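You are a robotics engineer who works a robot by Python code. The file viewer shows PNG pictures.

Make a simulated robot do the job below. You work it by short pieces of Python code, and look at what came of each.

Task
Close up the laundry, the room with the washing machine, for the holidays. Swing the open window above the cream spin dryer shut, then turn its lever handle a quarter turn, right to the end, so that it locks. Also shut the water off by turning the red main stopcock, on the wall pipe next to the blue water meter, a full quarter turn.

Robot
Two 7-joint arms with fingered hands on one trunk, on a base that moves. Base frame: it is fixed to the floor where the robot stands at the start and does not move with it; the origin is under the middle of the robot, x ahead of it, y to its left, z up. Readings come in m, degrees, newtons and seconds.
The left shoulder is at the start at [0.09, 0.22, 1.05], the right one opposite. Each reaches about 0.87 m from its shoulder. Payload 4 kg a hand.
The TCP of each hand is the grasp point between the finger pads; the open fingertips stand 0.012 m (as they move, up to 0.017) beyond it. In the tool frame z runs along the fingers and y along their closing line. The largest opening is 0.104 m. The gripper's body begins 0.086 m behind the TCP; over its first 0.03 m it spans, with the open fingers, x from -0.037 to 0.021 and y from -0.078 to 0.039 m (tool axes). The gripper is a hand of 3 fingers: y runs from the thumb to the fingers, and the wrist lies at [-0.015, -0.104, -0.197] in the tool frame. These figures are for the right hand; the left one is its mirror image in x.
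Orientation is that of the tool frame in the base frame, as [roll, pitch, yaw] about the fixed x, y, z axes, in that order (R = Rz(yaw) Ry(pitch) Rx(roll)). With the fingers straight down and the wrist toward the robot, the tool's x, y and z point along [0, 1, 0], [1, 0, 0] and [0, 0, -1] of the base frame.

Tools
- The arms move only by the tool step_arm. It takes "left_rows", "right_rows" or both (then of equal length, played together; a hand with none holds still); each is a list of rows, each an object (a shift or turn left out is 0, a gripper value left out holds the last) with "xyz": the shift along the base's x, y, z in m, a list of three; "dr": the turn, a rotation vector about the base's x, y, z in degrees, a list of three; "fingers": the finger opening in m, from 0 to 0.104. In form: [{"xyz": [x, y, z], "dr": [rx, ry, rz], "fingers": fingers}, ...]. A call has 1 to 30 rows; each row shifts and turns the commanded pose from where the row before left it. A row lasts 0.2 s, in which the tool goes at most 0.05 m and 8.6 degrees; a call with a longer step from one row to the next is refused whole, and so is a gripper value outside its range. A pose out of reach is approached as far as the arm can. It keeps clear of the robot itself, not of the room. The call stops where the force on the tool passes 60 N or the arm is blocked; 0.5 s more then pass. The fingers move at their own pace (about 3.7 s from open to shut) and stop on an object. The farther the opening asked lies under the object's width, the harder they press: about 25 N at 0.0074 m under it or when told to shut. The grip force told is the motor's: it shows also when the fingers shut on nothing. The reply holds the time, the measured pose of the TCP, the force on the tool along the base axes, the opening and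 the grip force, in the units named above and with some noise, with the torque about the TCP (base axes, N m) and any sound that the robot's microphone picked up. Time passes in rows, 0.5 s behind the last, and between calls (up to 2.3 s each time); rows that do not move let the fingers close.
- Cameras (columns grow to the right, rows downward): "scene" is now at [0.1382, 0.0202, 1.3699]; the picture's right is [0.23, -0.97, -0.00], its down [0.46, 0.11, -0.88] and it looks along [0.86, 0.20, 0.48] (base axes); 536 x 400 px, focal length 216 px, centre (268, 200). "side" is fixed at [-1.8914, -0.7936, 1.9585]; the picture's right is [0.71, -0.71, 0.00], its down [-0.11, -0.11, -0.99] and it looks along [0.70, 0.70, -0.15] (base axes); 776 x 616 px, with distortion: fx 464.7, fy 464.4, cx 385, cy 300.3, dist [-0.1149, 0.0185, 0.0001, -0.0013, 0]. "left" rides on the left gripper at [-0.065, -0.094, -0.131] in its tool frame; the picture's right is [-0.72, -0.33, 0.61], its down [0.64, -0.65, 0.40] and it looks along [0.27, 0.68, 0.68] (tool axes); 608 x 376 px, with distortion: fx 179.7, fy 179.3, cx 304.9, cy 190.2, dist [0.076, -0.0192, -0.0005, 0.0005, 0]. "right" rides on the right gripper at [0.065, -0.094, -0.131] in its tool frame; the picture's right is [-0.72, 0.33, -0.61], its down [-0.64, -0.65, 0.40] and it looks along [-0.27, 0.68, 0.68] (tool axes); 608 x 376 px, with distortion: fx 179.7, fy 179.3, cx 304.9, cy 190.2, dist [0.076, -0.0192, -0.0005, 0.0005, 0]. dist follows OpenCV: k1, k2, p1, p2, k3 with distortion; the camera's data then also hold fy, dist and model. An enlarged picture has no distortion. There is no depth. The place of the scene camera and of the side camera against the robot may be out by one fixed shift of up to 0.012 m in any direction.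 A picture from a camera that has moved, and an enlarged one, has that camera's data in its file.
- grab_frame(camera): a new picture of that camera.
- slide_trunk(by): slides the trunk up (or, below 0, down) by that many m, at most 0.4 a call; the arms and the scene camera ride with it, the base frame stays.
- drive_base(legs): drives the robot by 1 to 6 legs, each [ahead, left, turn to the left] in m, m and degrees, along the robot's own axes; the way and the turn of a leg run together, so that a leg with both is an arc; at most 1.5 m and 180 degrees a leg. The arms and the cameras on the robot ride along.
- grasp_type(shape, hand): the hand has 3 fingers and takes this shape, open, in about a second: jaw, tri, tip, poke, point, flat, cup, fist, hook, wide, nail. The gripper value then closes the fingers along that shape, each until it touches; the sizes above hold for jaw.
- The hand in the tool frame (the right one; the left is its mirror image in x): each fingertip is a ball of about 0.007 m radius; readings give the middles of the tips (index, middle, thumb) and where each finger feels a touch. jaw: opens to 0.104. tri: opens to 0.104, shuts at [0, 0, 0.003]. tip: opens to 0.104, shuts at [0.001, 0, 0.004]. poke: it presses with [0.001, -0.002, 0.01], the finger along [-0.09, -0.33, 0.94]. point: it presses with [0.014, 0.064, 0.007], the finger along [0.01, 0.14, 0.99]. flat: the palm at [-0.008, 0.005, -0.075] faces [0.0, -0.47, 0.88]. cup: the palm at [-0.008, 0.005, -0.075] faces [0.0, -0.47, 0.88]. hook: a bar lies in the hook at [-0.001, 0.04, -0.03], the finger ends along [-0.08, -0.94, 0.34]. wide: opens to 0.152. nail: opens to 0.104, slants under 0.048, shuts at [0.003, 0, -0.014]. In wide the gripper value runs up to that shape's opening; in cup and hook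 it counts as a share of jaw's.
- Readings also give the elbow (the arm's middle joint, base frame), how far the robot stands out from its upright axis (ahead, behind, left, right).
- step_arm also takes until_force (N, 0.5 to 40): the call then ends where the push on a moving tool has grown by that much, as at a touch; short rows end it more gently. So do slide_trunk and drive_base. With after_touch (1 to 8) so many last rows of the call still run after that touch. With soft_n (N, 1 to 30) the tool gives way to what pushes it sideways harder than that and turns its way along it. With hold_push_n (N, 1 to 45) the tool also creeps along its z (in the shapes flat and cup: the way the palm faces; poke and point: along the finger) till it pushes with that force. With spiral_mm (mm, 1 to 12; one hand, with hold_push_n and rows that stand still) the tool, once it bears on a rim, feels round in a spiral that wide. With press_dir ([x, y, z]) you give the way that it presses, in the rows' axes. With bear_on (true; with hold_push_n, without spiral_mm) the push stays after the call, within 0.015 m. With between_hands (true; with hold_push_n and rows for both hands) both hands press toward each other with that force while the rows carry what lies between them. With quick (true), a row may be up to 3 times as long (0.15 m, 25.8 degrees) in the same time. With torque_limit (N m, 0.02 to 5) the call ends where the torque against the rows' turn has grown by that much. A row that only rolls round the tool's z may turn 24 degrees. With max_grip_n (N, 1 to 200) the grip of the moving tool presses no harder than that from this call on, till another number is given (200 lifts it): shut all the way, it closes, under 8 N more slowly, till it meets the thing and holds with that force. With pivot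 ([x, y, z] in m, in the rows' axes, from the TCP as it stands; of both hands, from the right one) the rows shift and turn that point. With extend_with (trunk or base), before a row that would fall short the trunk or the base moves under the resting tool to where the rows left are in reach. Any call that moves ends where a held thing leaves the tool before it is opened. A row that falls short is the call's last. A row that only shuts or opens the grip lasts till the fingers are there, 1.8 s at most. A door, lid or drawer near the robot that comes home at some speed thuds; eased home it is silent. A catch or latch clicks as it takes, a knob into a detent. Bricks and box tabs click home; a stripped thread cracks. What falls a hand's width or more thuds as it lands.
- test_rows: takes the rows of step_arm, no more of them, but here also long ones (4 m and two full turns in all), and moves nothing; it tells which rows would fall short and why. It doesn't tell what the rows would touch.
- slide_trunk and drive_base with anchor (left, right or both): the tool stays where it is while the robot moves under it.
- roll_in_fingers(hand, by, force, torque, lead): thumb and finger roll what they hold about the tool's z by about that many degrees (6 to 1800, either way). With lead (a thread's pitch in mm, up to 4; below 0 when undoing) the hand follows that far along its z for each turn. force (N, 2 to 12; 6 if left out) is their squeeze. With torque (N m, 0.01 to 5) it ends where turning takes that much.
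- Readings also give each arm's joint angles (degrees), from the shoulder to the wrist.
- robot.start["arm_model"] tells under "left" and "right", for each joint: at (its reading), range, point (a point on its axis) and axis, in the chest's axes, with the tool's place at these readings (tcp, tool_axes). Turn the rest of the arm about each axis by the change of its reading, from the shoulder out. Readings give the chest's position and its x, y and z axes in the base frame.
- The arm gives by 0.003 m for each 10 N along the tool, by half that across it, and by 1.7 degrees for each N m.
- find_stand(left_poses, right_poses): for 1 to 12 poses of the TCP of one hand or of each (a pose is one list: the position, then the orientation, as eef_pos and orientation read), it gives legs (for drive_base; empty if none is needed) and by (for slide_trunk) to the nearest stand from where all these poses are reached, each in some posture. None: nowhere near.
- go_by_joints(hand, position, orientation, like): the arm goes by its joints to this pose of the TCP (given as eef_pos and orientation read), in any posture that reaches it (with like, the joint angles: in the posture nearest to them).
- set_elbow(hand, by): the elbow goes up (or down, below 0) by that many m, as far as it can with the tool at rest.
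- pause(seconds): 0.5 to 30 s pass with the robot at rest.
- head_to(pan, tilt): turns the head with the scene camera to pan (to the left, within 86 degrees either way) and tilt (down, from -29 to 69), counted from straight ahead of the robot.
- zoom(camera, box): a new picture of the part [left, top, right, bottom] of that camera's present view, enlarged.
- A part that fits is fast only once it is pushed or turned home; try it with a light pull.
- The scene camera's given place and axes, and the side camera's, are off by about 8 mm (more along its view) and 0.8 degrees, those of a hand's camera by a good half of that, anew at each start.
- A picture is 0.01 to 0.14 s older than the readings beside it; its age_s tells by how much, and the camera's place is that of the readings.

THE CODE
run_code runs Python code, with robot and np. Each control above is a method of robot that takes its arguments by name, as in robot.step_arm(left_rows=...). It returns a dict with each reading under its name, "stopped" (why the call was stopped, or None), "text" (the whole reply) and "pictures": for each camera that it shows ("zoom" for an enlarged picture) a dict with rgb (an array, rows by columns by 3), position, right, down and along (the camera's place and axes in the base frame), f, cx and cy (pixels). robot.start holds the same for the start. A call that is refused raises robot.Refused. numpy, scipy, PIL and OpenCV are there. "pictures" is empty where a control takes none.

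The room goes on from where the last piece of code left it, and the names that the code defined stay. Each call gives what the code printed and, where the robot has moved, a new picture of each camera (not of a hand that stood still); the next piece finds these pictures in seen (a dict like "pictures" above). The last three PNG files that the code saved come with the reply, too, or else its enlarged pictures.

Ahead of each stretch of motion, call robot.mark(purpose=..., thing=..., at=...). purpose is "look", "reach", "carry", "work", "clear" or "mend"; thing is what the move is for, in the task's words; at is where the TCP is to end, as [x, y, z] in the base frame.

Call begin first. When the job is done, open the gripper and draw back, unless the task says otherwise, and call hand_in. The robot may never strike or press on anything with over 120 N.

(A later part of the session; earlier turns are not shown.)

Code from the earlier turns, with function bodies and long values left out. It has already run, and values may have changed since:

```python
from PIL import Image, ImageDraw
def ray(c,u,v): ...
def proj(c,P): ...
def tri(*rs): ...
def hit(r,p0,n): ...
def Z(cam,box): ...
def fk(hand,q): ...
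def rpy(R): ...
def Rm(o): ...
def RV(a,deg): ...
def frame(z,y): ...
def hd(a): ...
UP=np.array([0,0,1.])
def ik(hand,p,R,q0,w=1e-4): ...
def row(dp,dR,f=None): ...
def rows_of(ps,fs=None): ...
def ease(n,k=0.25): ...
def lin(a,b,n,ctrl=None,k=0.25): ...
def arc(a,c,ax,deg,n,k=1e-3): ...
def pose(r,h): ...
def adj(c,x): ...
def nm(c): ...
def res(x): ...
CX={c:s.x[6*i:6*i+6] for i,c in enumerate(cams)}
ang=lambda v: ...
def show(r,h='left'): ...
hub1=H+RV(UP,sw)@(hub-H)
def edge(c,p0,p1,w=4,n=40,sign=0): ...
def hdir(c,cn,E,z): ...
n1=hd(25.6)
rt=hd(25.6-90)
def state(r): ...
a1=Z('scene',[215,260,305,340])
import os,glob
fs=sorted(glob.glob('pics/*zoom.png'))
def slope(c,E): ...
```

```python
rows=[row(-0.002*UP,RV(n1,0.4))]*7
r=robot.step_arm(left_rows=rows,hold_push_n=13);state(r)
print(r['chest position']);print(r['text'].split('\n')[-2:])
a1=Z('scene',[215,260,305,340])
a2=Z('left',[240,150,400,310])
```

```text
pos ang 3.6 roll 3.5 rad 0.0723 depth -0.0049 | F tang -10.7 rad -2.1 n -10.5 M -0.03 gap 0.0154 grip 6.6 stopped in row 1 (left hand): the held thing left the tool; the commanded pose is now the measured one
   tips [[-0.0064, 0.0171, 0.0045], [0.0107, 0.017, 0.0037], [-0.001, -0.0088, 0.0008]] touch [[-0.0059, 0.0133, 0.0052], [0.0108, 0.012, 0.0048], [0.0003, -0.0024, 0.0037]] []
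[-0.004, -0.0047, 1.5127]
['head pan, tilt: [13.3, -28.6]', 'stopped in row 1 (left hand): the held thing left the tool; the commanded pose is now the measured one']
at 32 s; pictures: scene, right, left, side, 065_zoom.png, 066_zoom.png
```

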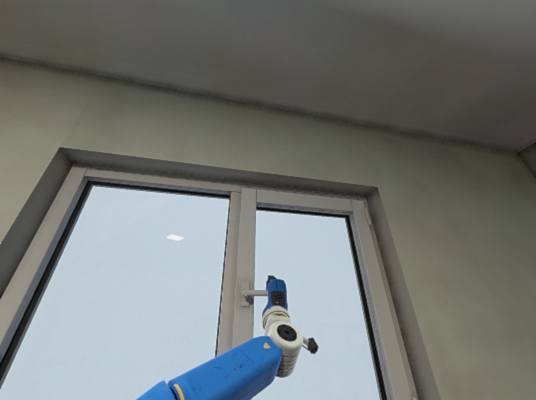

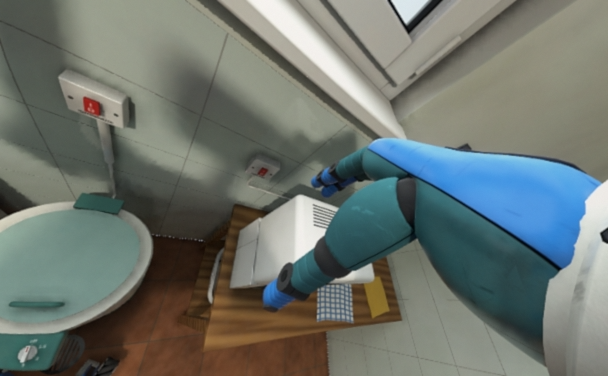

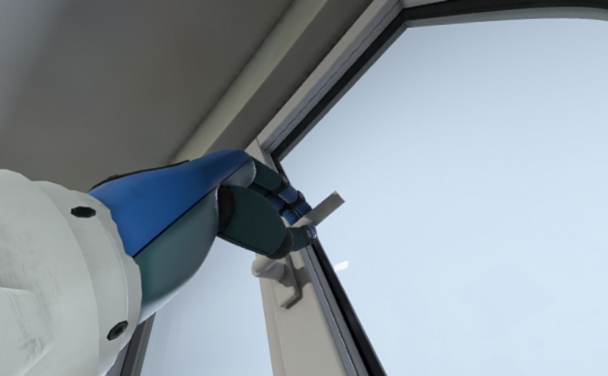

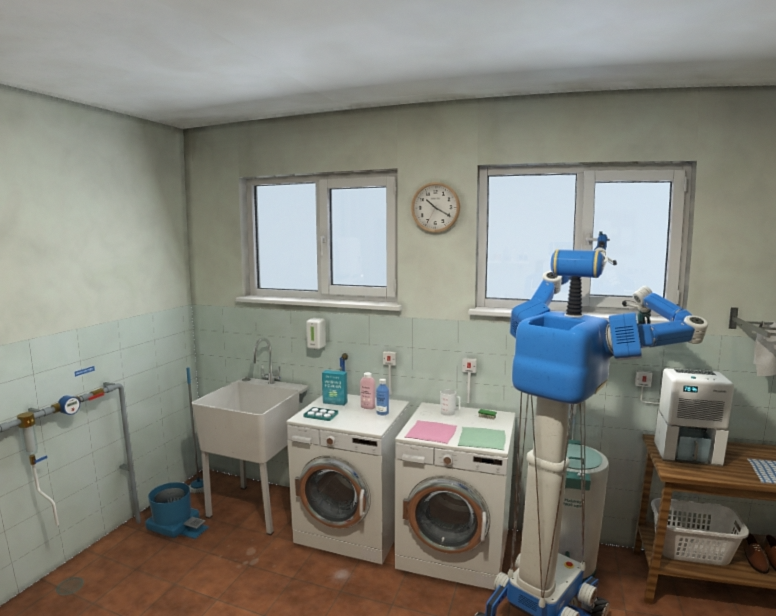

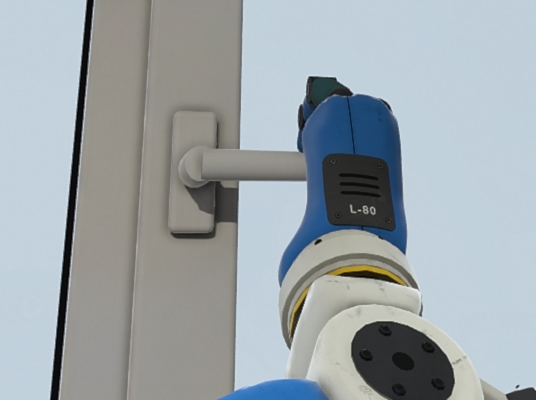

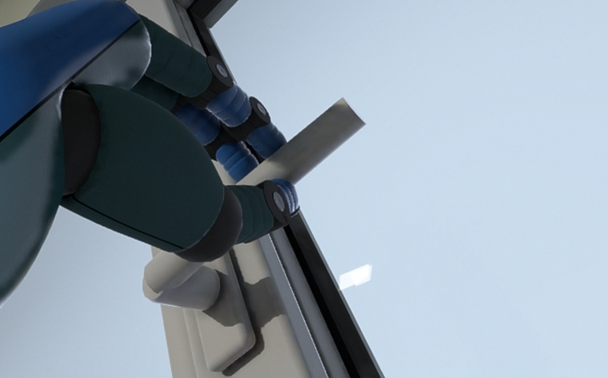

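```python
import re,ast
def cmdpos(r,h='left'):
    t=robot.test_rows(**{h+'_rows':[{'xyz':[0,0,0]}]})['text']
    l=[x for x in t.split('\n') if x.startswith(h+' fingertips')][0]
    W=np.array(ast.literal_eval(l.split(': ')[1]));p,R=pose(r,h)
    return (W-np.array(r[h+'_fingertips'])@R.T).mean(0)
c=cmdpos(r);d=c-hub1;print(c,d@rt,d[2],d@n1)
d=pose(r,'left')[0]-hub1;print(d@rt,d[2],d@n1, r['left_orientation'],r['left_joint angles'])
# lever tip in the tool frame
p,R=pose(r,'left');w=hit(ray(adj(a2,CX['left']),354,111),p+0.004*R[:,2],R[:,2]);print(R.T@(w-p))
```

```text
[0.8273 0.1741 1.899 ] 0.07359312860189926 -0.01589450123856495 0.007447266868215025
0.07217899708567053 -0.004526794938694678 -0.004931152550823045 [86.9, -3.5, 115.0] [115.0, 38.0, -86.7, 46.3, -13.1, -53.9, 95.3]
[-0.0451  0.0044  0.004 ]
at 32 s; pictures: scene, side
```

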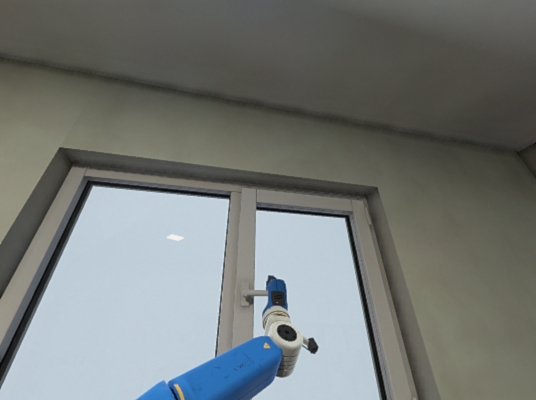

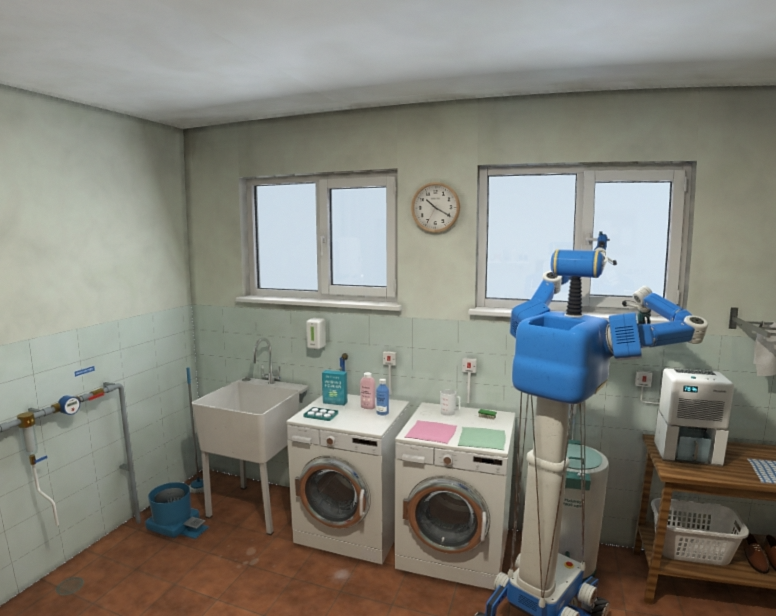

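```python
tg=hub1+0.100*rt-0.003*n1
robot.mark(purpose='mend',thing='lever handle of the window (grip nearer its end for leverage)',at=[float(x) for x in tg])
d=tg-c;dr_=d@rt*rt;dv=d-dr_
rows=[row(dv/2,RV(n1,-1.8)),row(dv/2,RV(n1,-1.8),0.02),row(0*dr_,np.eye(3),0.028),row(dr_/2,np.eye(3)),row(dr_/2,np.eye(3)),{'fingers':0.0},{},{}]
print(robot.test_rows(left_rows=rows)['text'])
r=robot.step_arm(left_rows=rows);state(r);print(r['left_orientation'],r['left_joint angles'])
a2=Z('left',[240,150,400,310])
```

```text
every row is in reach
left fingertips at the last pose, as now bent (base frame): [[0.836, 0.142, 1.932], [0.827, 0.157, 1.932], [0.831, 0.145, 1.906]]
pos ang -0.4 roll 0.1 rad 0.1047 depth -0.0144 | F tang -0.6 rad -1.2 n -5.2 M 0.03 gap 0.0055 grip 11.1 None
   tips [[-0.0056, 0.0035, 0.002], [0.0119, 0.0037, 0.002], [0.0023, -0.0015, -0.0009]] touch None []
[87.8, -0.1, 115.0] [116.2, 29.4, -84.5, 35.2, -12.4, -53.2, 95.4]
at 36 s; pictures: scene, left, side, 072_zoom.png
```

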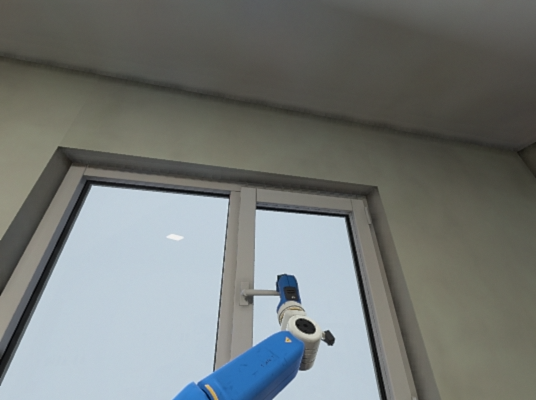

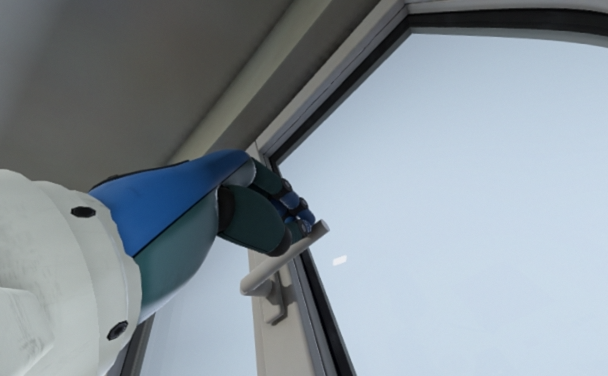

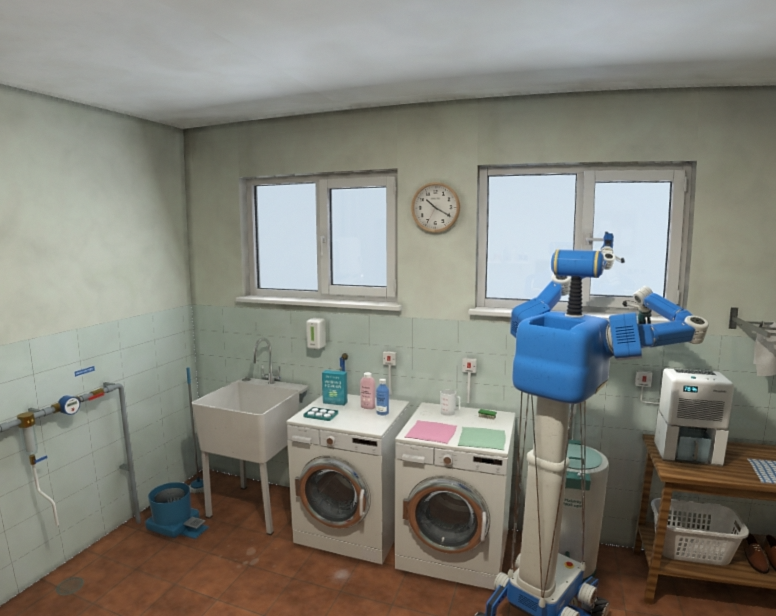

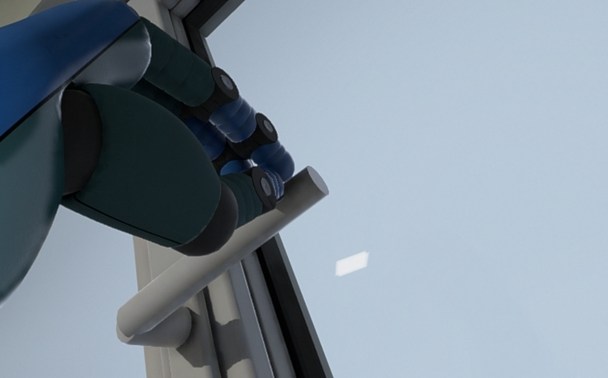

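```python
c=cmdpos(r);d=c-hub1;print('cmd',d@rt,d[2],d@n1,r['chest position'],r['trunk travel left (down, up)'])
p,R=pose(r,'left')
ca=adj(a2,CX['left'])
for uv in [(318,181),(128,325)]:
    w=hit(ray(ca,*uv),hub1,UP);print((w-hub1)@rt,(w-hub1)@n1,R.T@(w-p))
ch=np.array([0.0035,0,1.5146])
for yo in (0,-8,-12,-16):
    for dep in (0,0.015):
        q,e=ik('left',hub1+0.1*rt+dep*n1-ch,frame(hd(25.6+yo),UP),np.array(r['left_joint angles']));print(yo,dep,q.round(0),round(e,4))
```

```text
cmd 0.10056151499635052 0.0004632711282344104 -0.0035524766293878914 [-0.0011, -0.0041, 1.5139] [-0.93, 0.01]
0.11782898138842274 0.0008257127953117312 [-0.013  -0.0013  0.0153]
-0.000816295014246334 -0.002041607130267252 [ 0.1056 -0.0014  0.0112]
0 0 [116.  27. -84.  29. -11. -50.  94.] 0.0
0 0.015 [117.  18. -88.  11. -10. -40.  98.] 0.0019
-8 0 [115.  34. -83.  40. -11. -47.  98.] 0.0
-8 0.015 [115.  30. -84.  31. -13. -42. 101.] 0.0
-12 0 [115.  37. -83.  43. -12. -44. 101.] 0.0
-12 0.015 [115.  34. -83.  35. -14. -40. 104.] 0.0
-16 0 [114.  39. -82.  45. -14. -41. 104.] 0.0
-16 0.015 [114.  36. -82.  38. -16. -37. 107.] 0.0
at 36 s; pictures: scene, side
```

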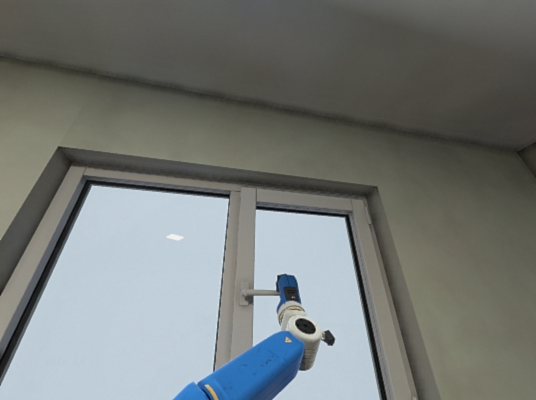

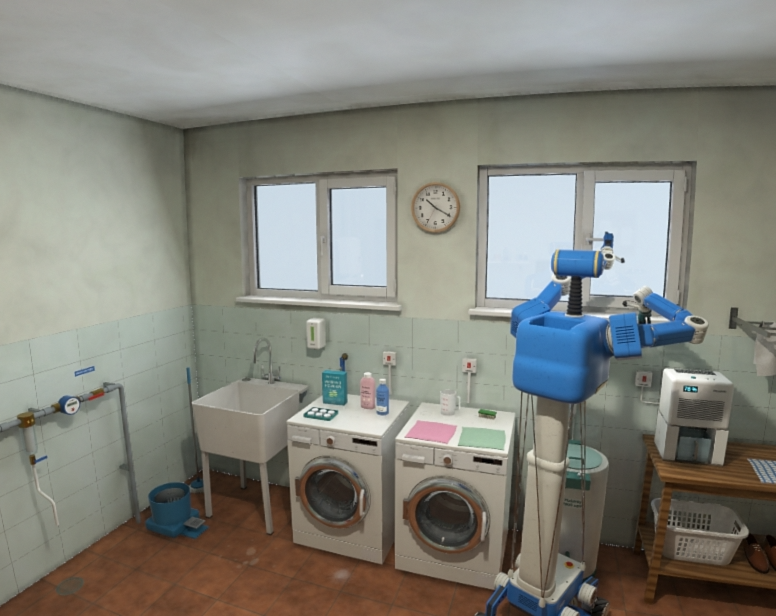

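```python
robot.mark(purpose='mend',thing='lever handle of the window (grip nearer its end for leverage)',at=[float(x) for x in hub1+0.1*rt])
z0=np.zeros(3)
rows=[row(z0,RV(UP,-2),0.012),row(z0,RV(UP,-2),0.02),row(z0,RV(UP,-2),0.028),row(0.001*n1-0.0005*rt,RV(UP,-2)),row(0.0015*n1-0.0005*rt,RV(UP,-1.4))]
r=robot.step_arm(left_rows=rows);state(r);print(r['left_orientation'],r['left_joint angles'],r['chest position'])
a2=Z('left',[240,150,400,310])
```

```text
pos ang -0.4 roll -0.1 rad 0.0993 depth -0.0018 | F tang 0.8 rad -0.4 n 0.2 M -0.03 gap 0.028 grip 0.0 None
   tips [[-0.0061, 0.0208, 0.004], [0.0109, 0.0212, 0.0044], [0.0002, -0.022, 0.0026]] touch None []
[88.0, -0.2, 105.9] [114.9, 37.1, -82.8, 44.5, -14.2, -47.5, 100.7] [0.0054, -0.0012, 1.5145]
at 39 s; pictures: scene, right, left, side, 077_zoom.png
```

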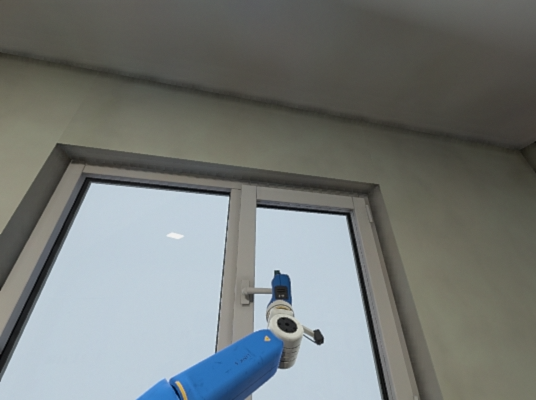

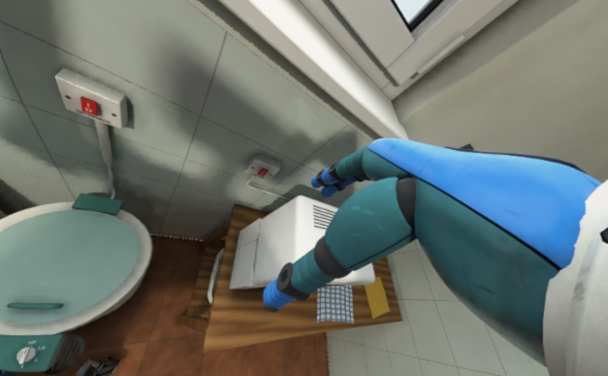

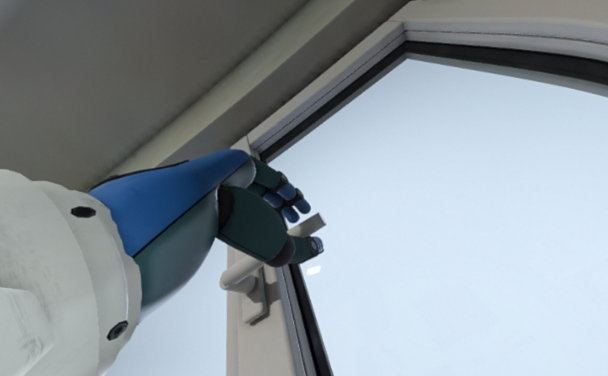

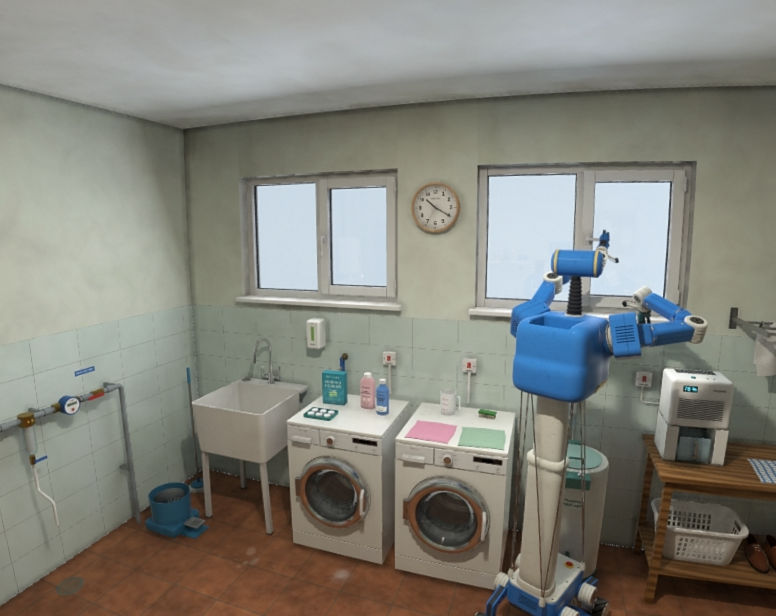

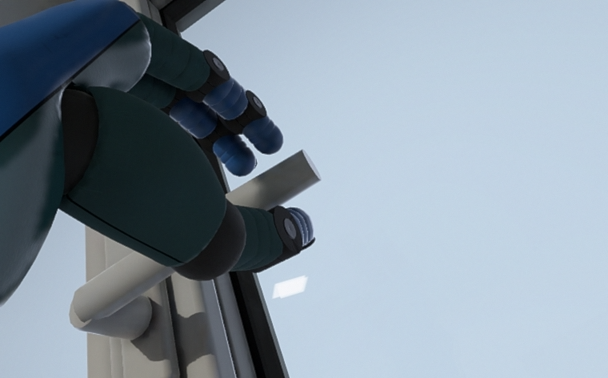

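```python
p,R=pose(r,'left');ca=adj(a2,CX['left'])
w=hit(ray(ca,311,165),hub1,UP);lt=R.T@(w-p);print((w-hub1)@rt,(w-hub1)@n1,lt)
def sash_angle():
    b=Z('scene',[215,165,385,235]);c=adj(b,CX['scene']);u=hd(115.7)
    m=np.array([0.849,0.0607,2.3486]);g=np.array([0.9883,0.069,2.245])
    a=hdir(b,'scene',edge(b,proj(c,m+0.22*u),proj(c,m-0.3*u),w=5),2.3486);e=hdir(b,'scene',edge(b,proj(c,g+0.18*u),proj(c,g-0.18*u),w=6),2.245)
    return e[0]-a[0],a[2],e[2]
print(sash_angle())
if -0.006<lt[2]<0.004:
    r=robot.step_arm(left_rows=[{'fingers':0.0},{},{}]);state(r)
    a2=Z('left',[240,150,400,310])
```

```text
0.11737266636301727 0.0035314133526963857 [-0.0169 -0.001   0.0083]
(np.float64(-0.023562398378956573), np.float64(0.00021254360958898635), np.float64(0.00035998898933936564))
at 39 s; pictures: 079_zoom.png
```

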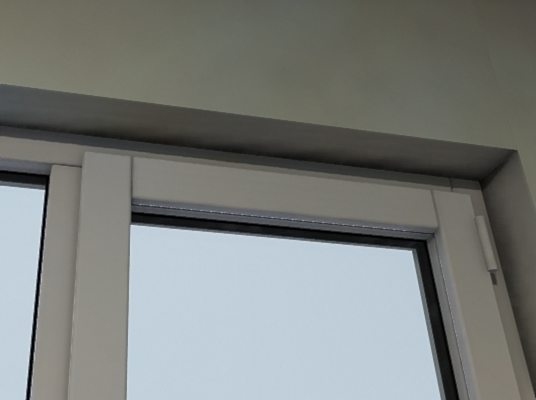

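```python
r=robot.step_arm(left_rows=[row(0.0032*n1,np.eye(3)),{},{'fingers':0.0},{},{}]);state(r)
if r['left_finger_gap']>0.009 and r.get('left_touch') and all(t is not None for t in r['left_touch']):
    robot.mark(purpose='work',thing='lever handle of the window (quarter turn to lock)',at=[float(x) for x in hub1-0.1*UP])
    pc=pose(r,'left');A=arc(pc,hub1,n1,20,12)
    A=[(a[0],RV(n1,6*i/12)@pc[1]) for i,a in enumerate(A)]
    r=robot.step_arm(left_rows=rows_of(A),hold_push_n=4);state(r)
    print(r['text'].split('\n')[-2:])
a1=Z('scene',[215,260,305,340])
a2=Z('left',[240,150,400,310])
```

```text
pos ang 0.2 roll -0.4 rad 0.0979 depth 0.0010 | F tang -0.0 rad -0.7 n 0.1 M -0.09 gap 0.0111 grip 25.3 None
   tips [[-0.0094, 0.0113, 0.0044], [0.0105, 0.0114, 0.0027], [-0.0009, -0.0143, 0.0023]] touch [[-0.0086, 0.0086, 0.004], [0.0105, 0.0063, 0.0016], [-0.0026, -0.0092, 0.0016]] []
pos ang 11.0 roll 5.0 rad 0.0991 depth 0.0113 | F tang -21.8 rad -3.2 n -0.2 M -0.04 gap 0.0101 grip 25.6 None
   tips [[-0.0015, 0.0162, 0.0047], [0.0098, 0.0067, 0.0023], [-0.0026, 0.0046, -0.004]] touch [[-0.0045, 0.0212, -0.0124], [0.0086, 0.0207, -0.0109], [-0.0024, 0.0071, -0.0088]] []
['chest axes: [[1.0, 0.0, 0.0019], [0.0, 1.0, 0.0025], [-0.0019, -0.0025, 1.0]]', 'head pan, tilt: [13.3, -28.6]']
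at 45 s; pictures: scene, right, left, side, 082_zoom.png, 083_zoom.png
```

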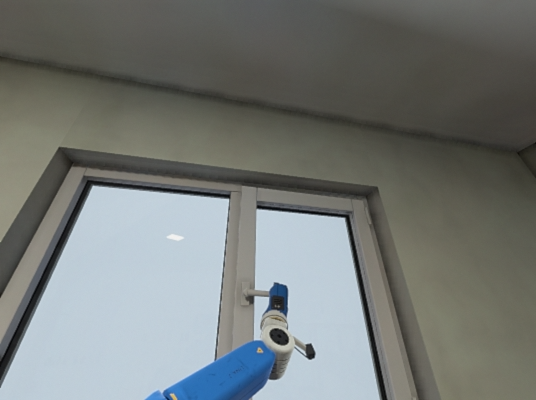

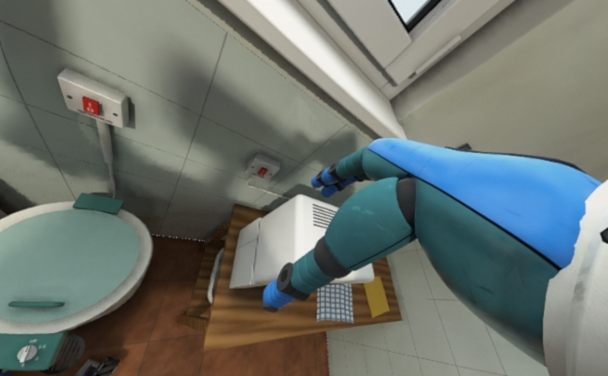

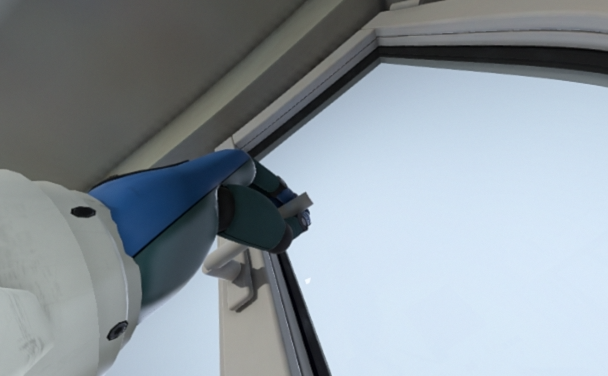

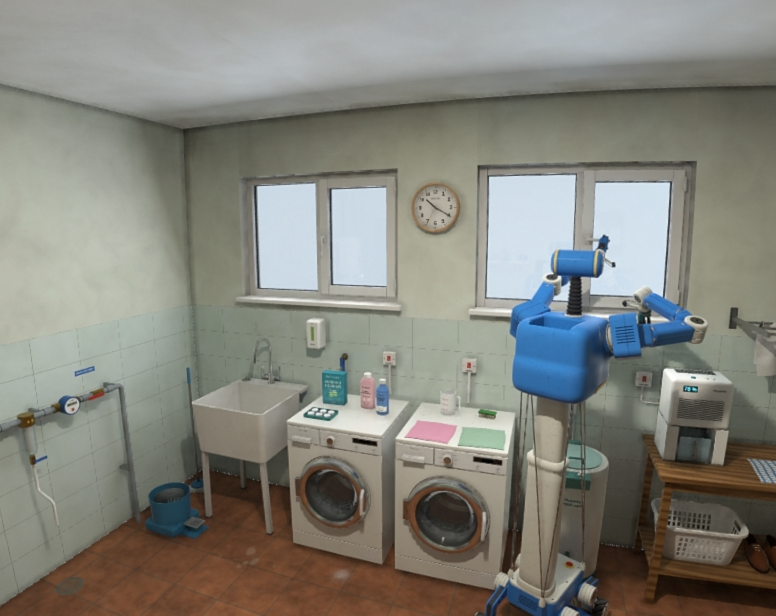

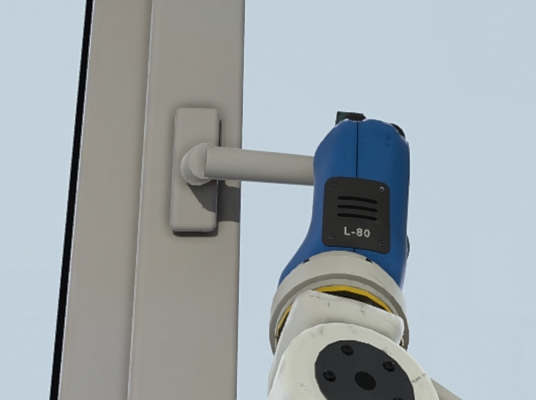

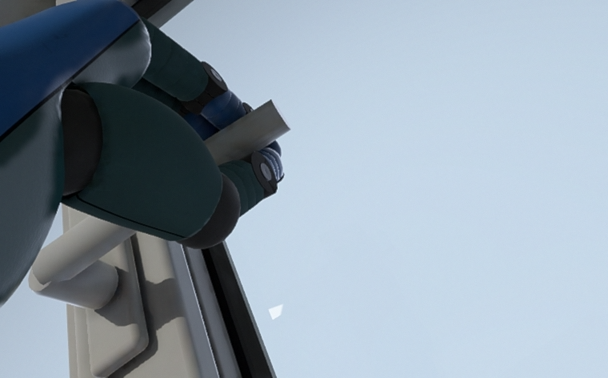

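```python
print(sash_angle())
print(slope(a1,edge(a1,(250,149),(310,155))),slope(a1,edge(a1,(250,181),(310,185))))
p,R=pose(r,'left');ca=adj(a2,CX['left'])
w=hit(ray(ca,281,115),hub1,RV(n1,4)@UP);lt=R.T@(w-p);print((w-hub1)@rt,(w-hub1)@n1,lt)
c=cmdpos(r);d=c-hub1;print('cmd',d@rt,d[2],d@n1,r['chest position'],r['left_joint angles'])
```

```text
(np.float64(1.104983591909729), np.float64(0.00019559378117129446), np.float64(0.0003575328713248308))
4.186129678211693 2.9834291157640638
0.11773800504618648 -0.006706464231222062 [-0.0222  0.0131 -0.0138]
cmd 0.09724752454526064 -0.033255825046863974 0.02304076253311088 [-0.002, -0.0032, 1.5145] [112.6, 37.7, -83.7, 42.9, -18.0, -42.1, 101.7]
at 45 s; pictures: scene, side, 085_zoom.png
```

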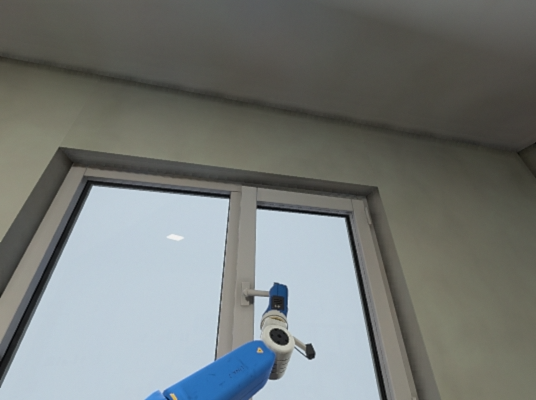

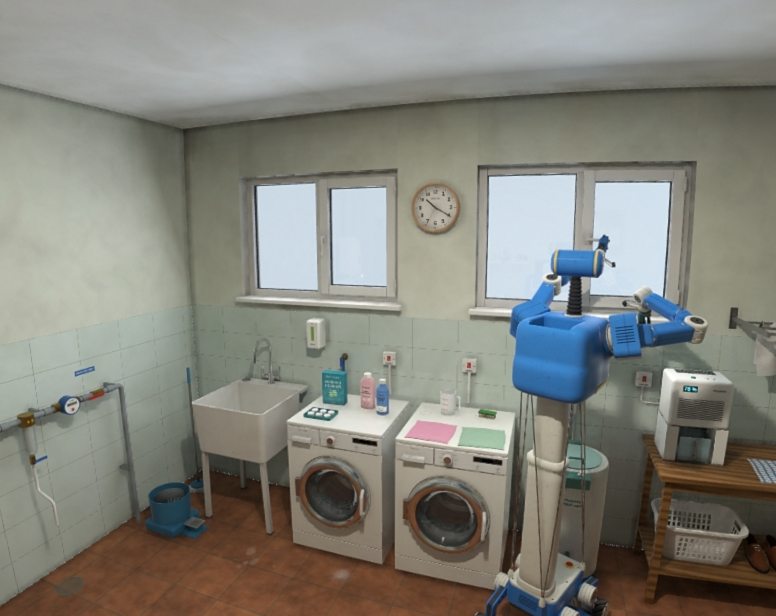

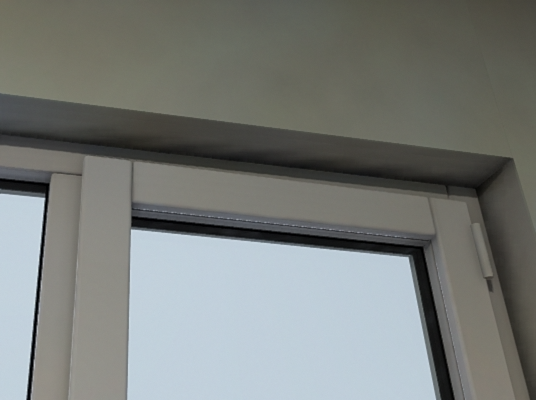

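```python
def turn_rows(c,deg,n,dn=0,drad=0,roll=None,nd=None):
    roll=deg if roll is None else roll;nd=nd or n
    d=c-hub1;e=d-(d@n1)*n1;e/=np.linalg.norm(e)
    A=[(hub1+RV(n1,deg*i/n)@(d+e*drad*i/n)+n1*dn*min(1,i/nd),RV(n1,roll*i/n)) for i in range(n+1)]
    return rows_of(A),A[-1][0]
rows,c=turn_rows(c,20,8,dn=0.009,drad=-0.002,nd=4)
r=robot.step_arm(left_rows=rows);state(r);print(r['text'].split('\n')[-2:])
print(sash_angle())
a1=Z('scene',[205,265,305,355])
a2=Z('left',[240,150,400,310])
```

```text
pos ang 30.0 roll 25.1 rad 0.0985 depth 0.0198 | F tang -20.7 rad -5.3 n -0.2 M -0.14 gap 0.0097 grip 25.1 None
   tips [[-0.0031, 0.0148, 0.0041], [0.0098, 0.0067, 0.0023], [-0.0031, 0.0047, -0.0031]] touch [[-0.0045, 0.0214, -0.0128], [0.0073, 0.0214, -0.0123], [-0.0029, 0.0068, -0.0092]] []
['chest axes: [[1.0, -0.0002, 0.0009], [0.0002, 1.0, 0.0046], [-0.0009, -0.0046, 1.0]]', 'head pan, tilt: [13.3, -28.6]']
(np.float64(-0.03517298193936824), np.float64(0.00021626676807769753), np.float64(0.0003486077848999048))
at 47 s; pictures: scene, left, side, 089_zoom.png, 090_zoom.png, 091_zoom.png
```

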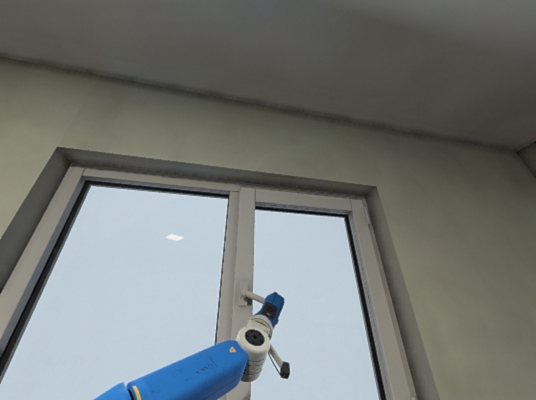

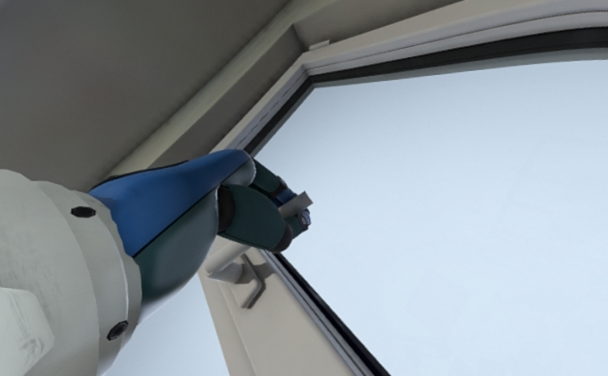

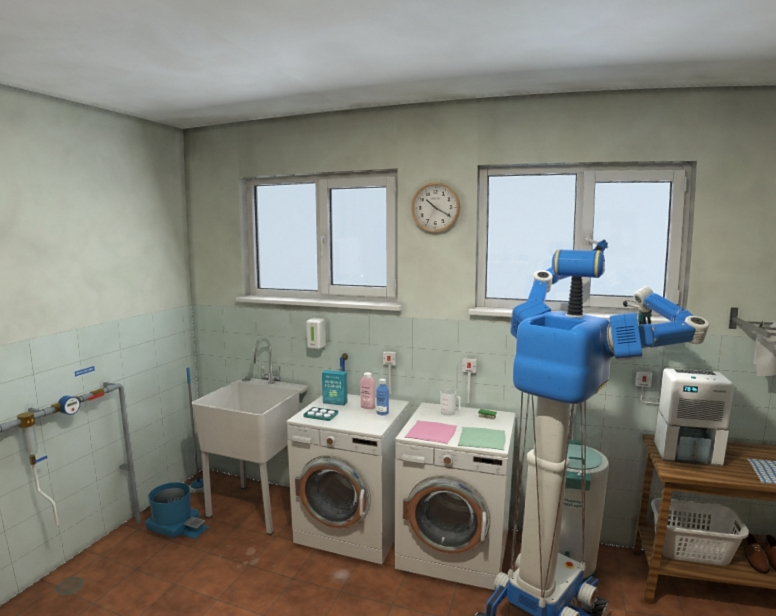

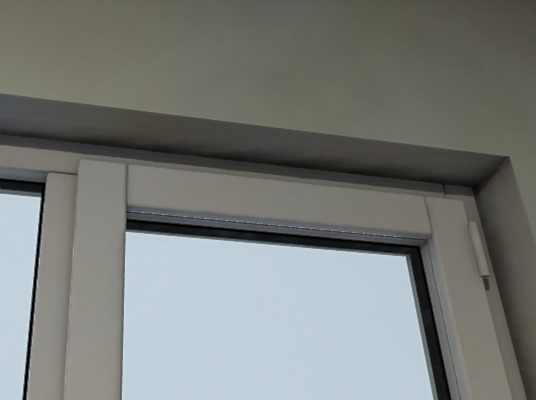

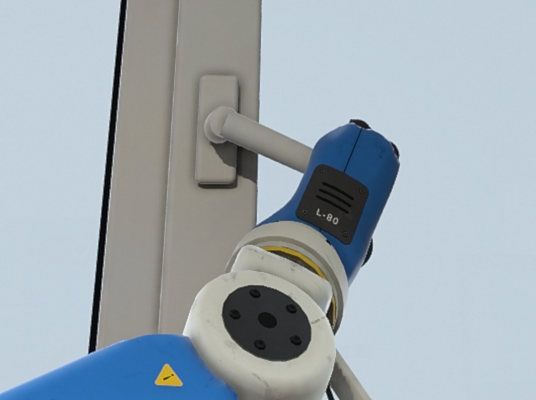

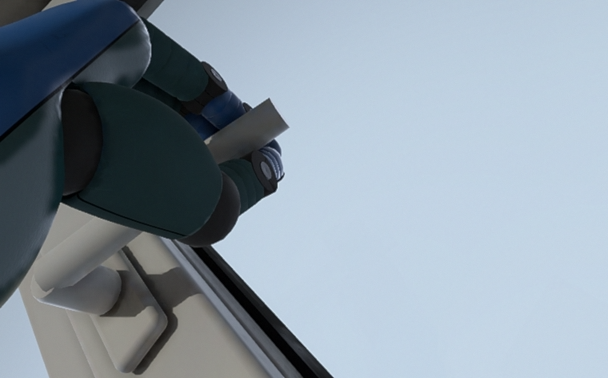

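```python
rows,c=turn_rows(c,38,10,dn=-0.002,drad=-0.002,roll=35)
r=robot.step_arm(left_rows=rows);state(r);print(r['text'].split('\n')[-2:],r['left_joint angles'])
print(sash_angle())
a1=Z('scene',[205,265,305,355])
a2=Z('left',[240,150,400,310])
```

```text
pos ang 63.7 roll 60.7 rad 0.0973 depth 0.0177 | F tang -21.2 rad -3.8 n -0.1 M -0.12 gap 0.0096 grip 25.5 None
   tips [[-0.0018, 0.015, 0.0048], [0.0101, 0.0065, 0.0003], [-0.0031, 0.0047, -0.0031]] touch [[-0.0043, 0.0215, -0.0138], [0.0072, 0.0199, -0.0116], [-0.0032, 0.0074, -0.0087]] []
['chest axes: [[1.0, -0.0001, -0.0035], [0.0002, 0.9999, 0.0103], [0.0035, -0.0103, 0.9999]]', 'head pan, tilt: [13.3, -28.6]'] [131.8, 56.3, -122.0, 62.2, 8.4, -7.8, 65.4]
(np.float64(-0.03458713235920641), np.float64(0.00022541160428613194), np.float64(0.00036053582402247833))
at 49 s; pictures: scene, right, left, side, 094_zoom.png, 095_zoom.png, 096_zoom.png
```

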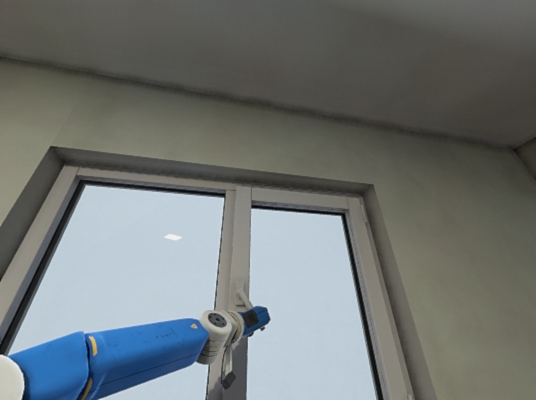

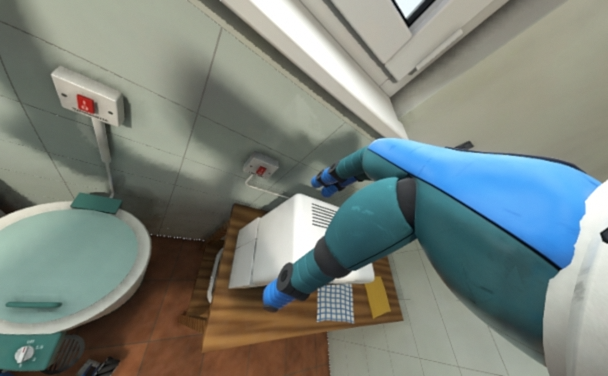

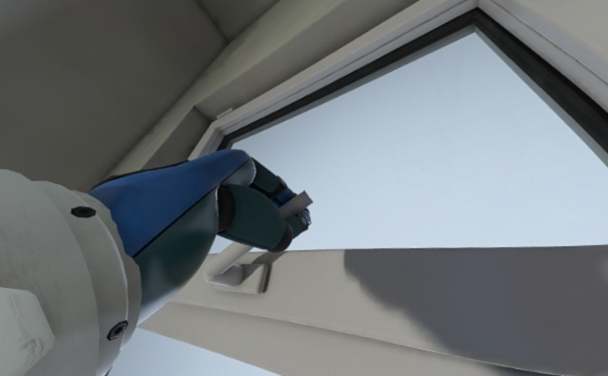

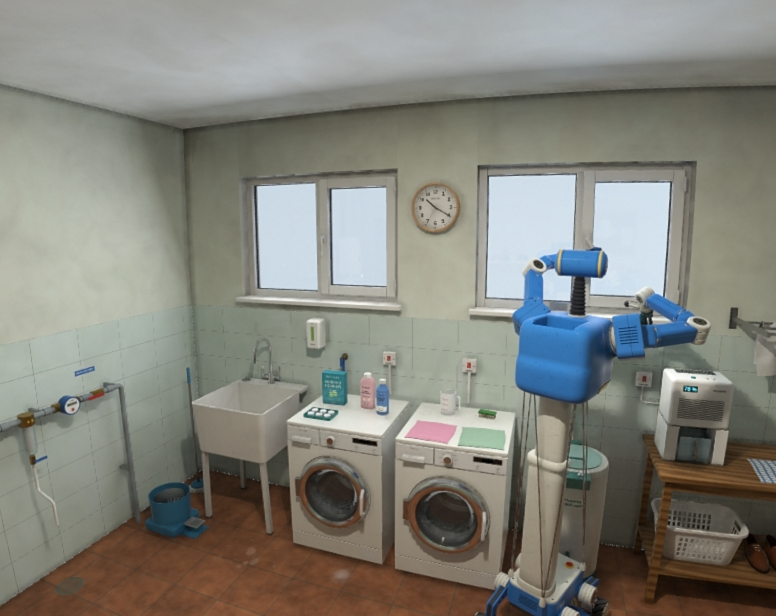

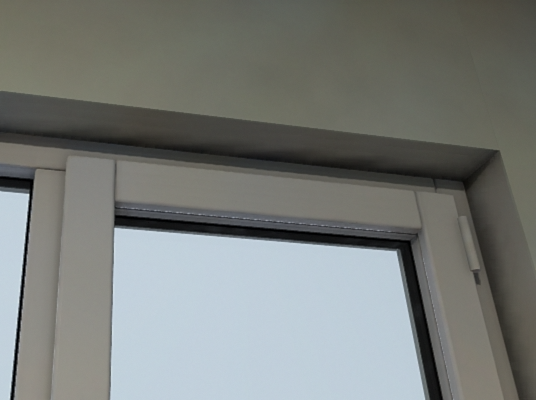

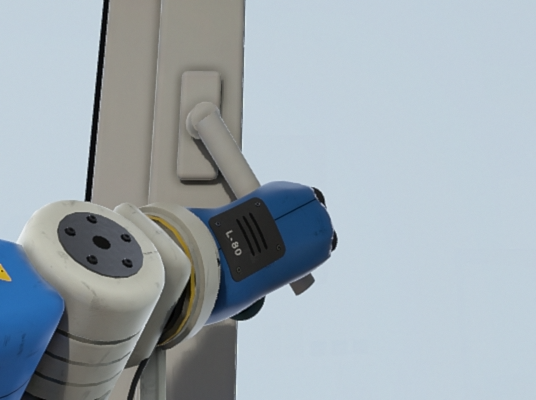

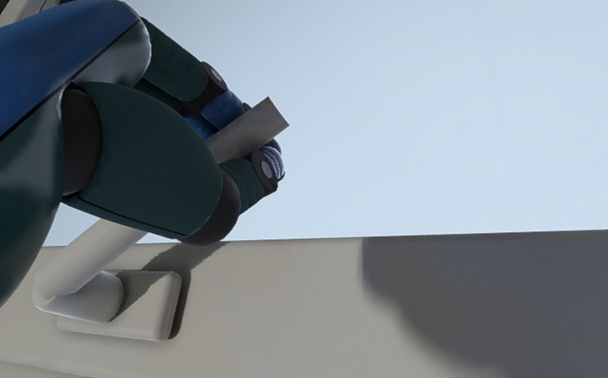

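```python
rows,c2=turn_rows(c,39,13,dn=0.0,drad=-0.001,roll=31)
t=robot.test_rows(left_rows=rows)['text'];print(t)
if t.startswith('every'):
    c=c2
    r=robot.step_arm(left_rows=rows);state(r);print(r['text'].split('\n')[-3:],r['left_joint angles'])
    print(sash_angle())
    a1=Z('scene',[195,270,295,360])
    a2=Z('left',[220,150,380,310])
```

```text
every row is in reach
left fingertips at the last pose, as now bent (base frame): [[0.807, 0.277, 1.824], [0.803, 0.284, 1.837], [0.797, 0.283, 1.825]]
pos ang 98.9 roll 92.7 rad 0.0991 depth 0.0248 | F tang -18.7 rad -2.1 n 1.7 M 0.03 gap 0.0085 grip 25.2 stopped in row 13 (left hand): the held thing left the tool; the commanded pose is now the measured one
   tips [[-0.0003, 0.014, 0.0036], [0.0098, 0.0036, -0.0005], [-0.0022, 0.0083, -0.0049]] touch [[-0.0018, 0.0216, -0.0183], None, None] []
['chest axes: [[1.0, 0.0002, -0.007], [-0.0002, 1.0, 0.008], [0.007, -0.008, 0.9999]]', 'head pan, tilt: [13.3, -28.6]', 'stopped in row 13 (left hand): the held thing left the tool; the commanded pose is now the measured one'] [143.7, 51.0, -146.2, 54.3, -7.7, 20.7, 74.3]
(np.float64(0.09720773106705849), np.float64(0.000229227467367197), np.float64(0.0003806701463284816))
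at 53 s; pictures: scene, right, left, side, 100_zoom.png, 101_zoom.png, 102_zoom.png
```

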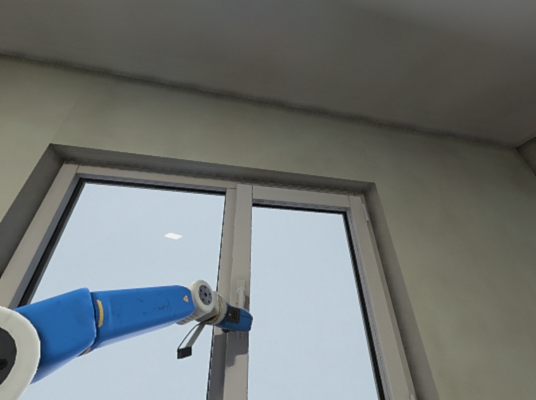

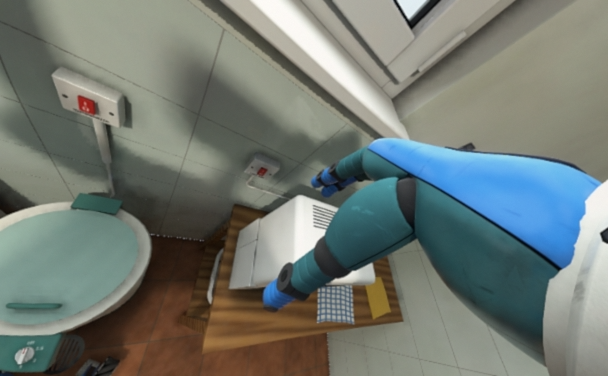

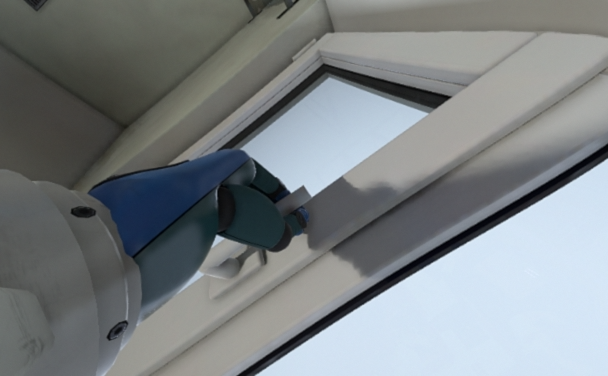

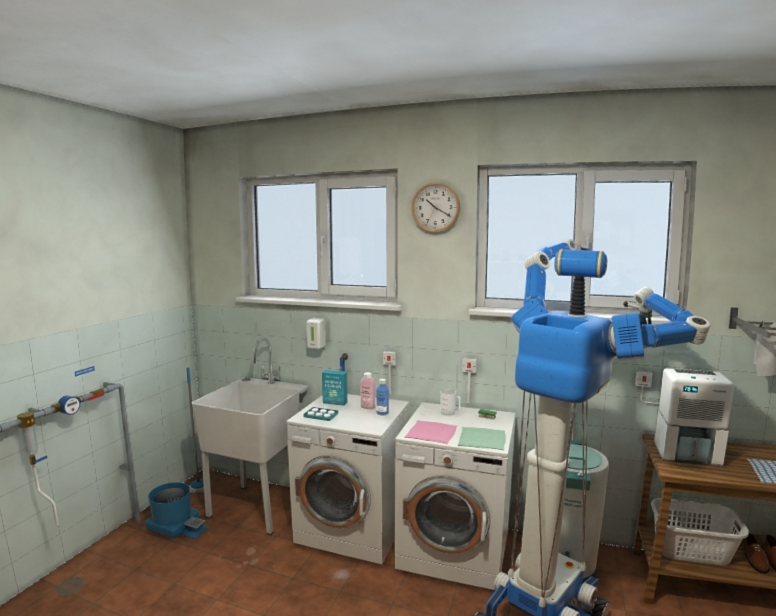

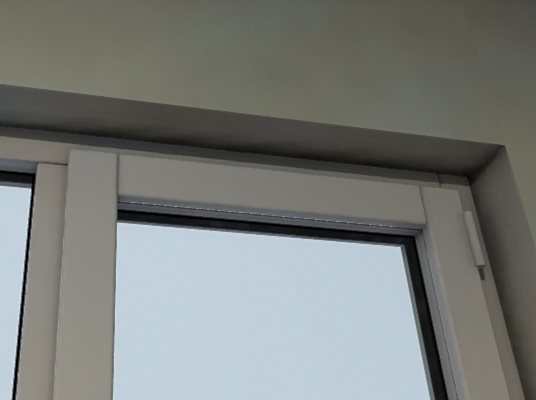

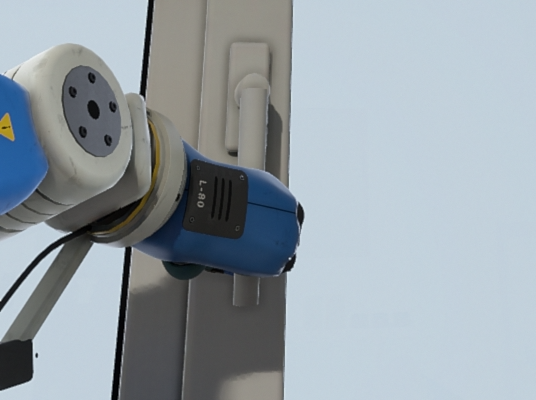

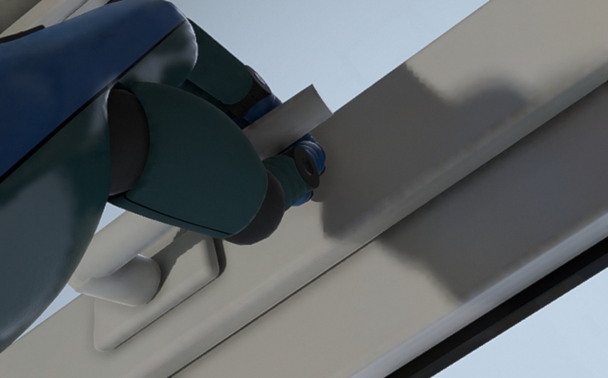

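```python
L_=np.r_[edge(a1,(240,100),(238,160),w=3),edge(a1,(234,282),(233,302),w=3,n=15)]
R_=np.r_[edge(a1,(267,110),(265,162),w=3),edge(a1,(260,282),(259,302),w=3,n=15)]
V=np.r_[edge(a1,(293,10),(290,170)),edge(a1,(286,290),(283,390))]
print(slope(a1,L_),slope(a1,R_),slope(a1,V))
c=cmdpos(r);d=c-hub1;print('cmd',d@rt,d[2],d@n1,r['chest position']);d=pose(r,'left')[0]-hub1;print(d@rt,d[2],d@n1)
print(r['text'])
a3=Z('scene',[215,280,270,342])
```

```text
89.29132650905758 90.93825888016352 90.01563388603712
cmd -0.03226881464488904 -0.09335847929016894 0.026364165854334525 [0.0093, -0.0114, 1.5144]
-0.015271988822500183 -0.09792679493869483 0.02477095282386246
time: 53.3
left_eef_pos: [0.8045, 0.2617, 1.817]
left_orientation: [-165.9, -79.0, 10.0]
left_contact_force: [9.6, -16.2, -0.8]
left_moment: [0.06, -0.05, 0.43]
left_finger_gap: 0.0085
left_finger_force: 25.2
left_shape: jaw
left_fingertips: [[-0.0003, 0.014, 0.0036], [0.0098, 0.0036, -0.0005], [-0.0022, 0.0083, -0.0049]]
left_touch: [[-0.0018, 0.0216, -0.0183], -, -]
left_joint angles: [143.7, 51.0, -146.2, 54.3, -7.7, 20.7, 74.3]
left_elbow: [0.2634, 0.3099, 1.8001]
right_eef_pos: [0.5963, -0.1536, 1.457]
right_orientation: [-179.7, -0.2, 90.1]
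right_contact_force: [-0.8, -0.2, 0.4]
right_moment: [-0.01, 0.01, 0.01]
right_finger_gap: 0.1039
right_finger_force: 0.0
right_shape: jaw
right_fingertips: [[0.0056, 0.058, 0.0032], [-0.0111, 0.0592, 0.0043], [0.0004, -0.059, 0.0024]]
right_joint angles: [76.7, 60.0, -47.8, 109.5, -114.5, 92.0, -119.3]
right_elbow: [0.3367, -0.4193, 1.5544]
left joints allow a turn about the tool's z of: [30.0, -170.0]
trunk travel left (down, up): [-0.93, 0.01]
robot x, y, heading: [0.0016, 0.0015, 0.1]
stands out: [0.823, 0.343, 0.366, 0.509]
chest position: [0.0093, -0.0114, 1.5144]
chest axes: [[1.0, 0.0002, -0.007], [-0.0002, 1.0, 0.008], [0.007, -0.008, 0.9999]]
head pan, tilt: [13.3, -28.6]
stopped in row 13 (left hand): the held thing left the tool; the commanded pose is now the measured one
at 53 s; pictures: scene, side, 105_zoom.png
```

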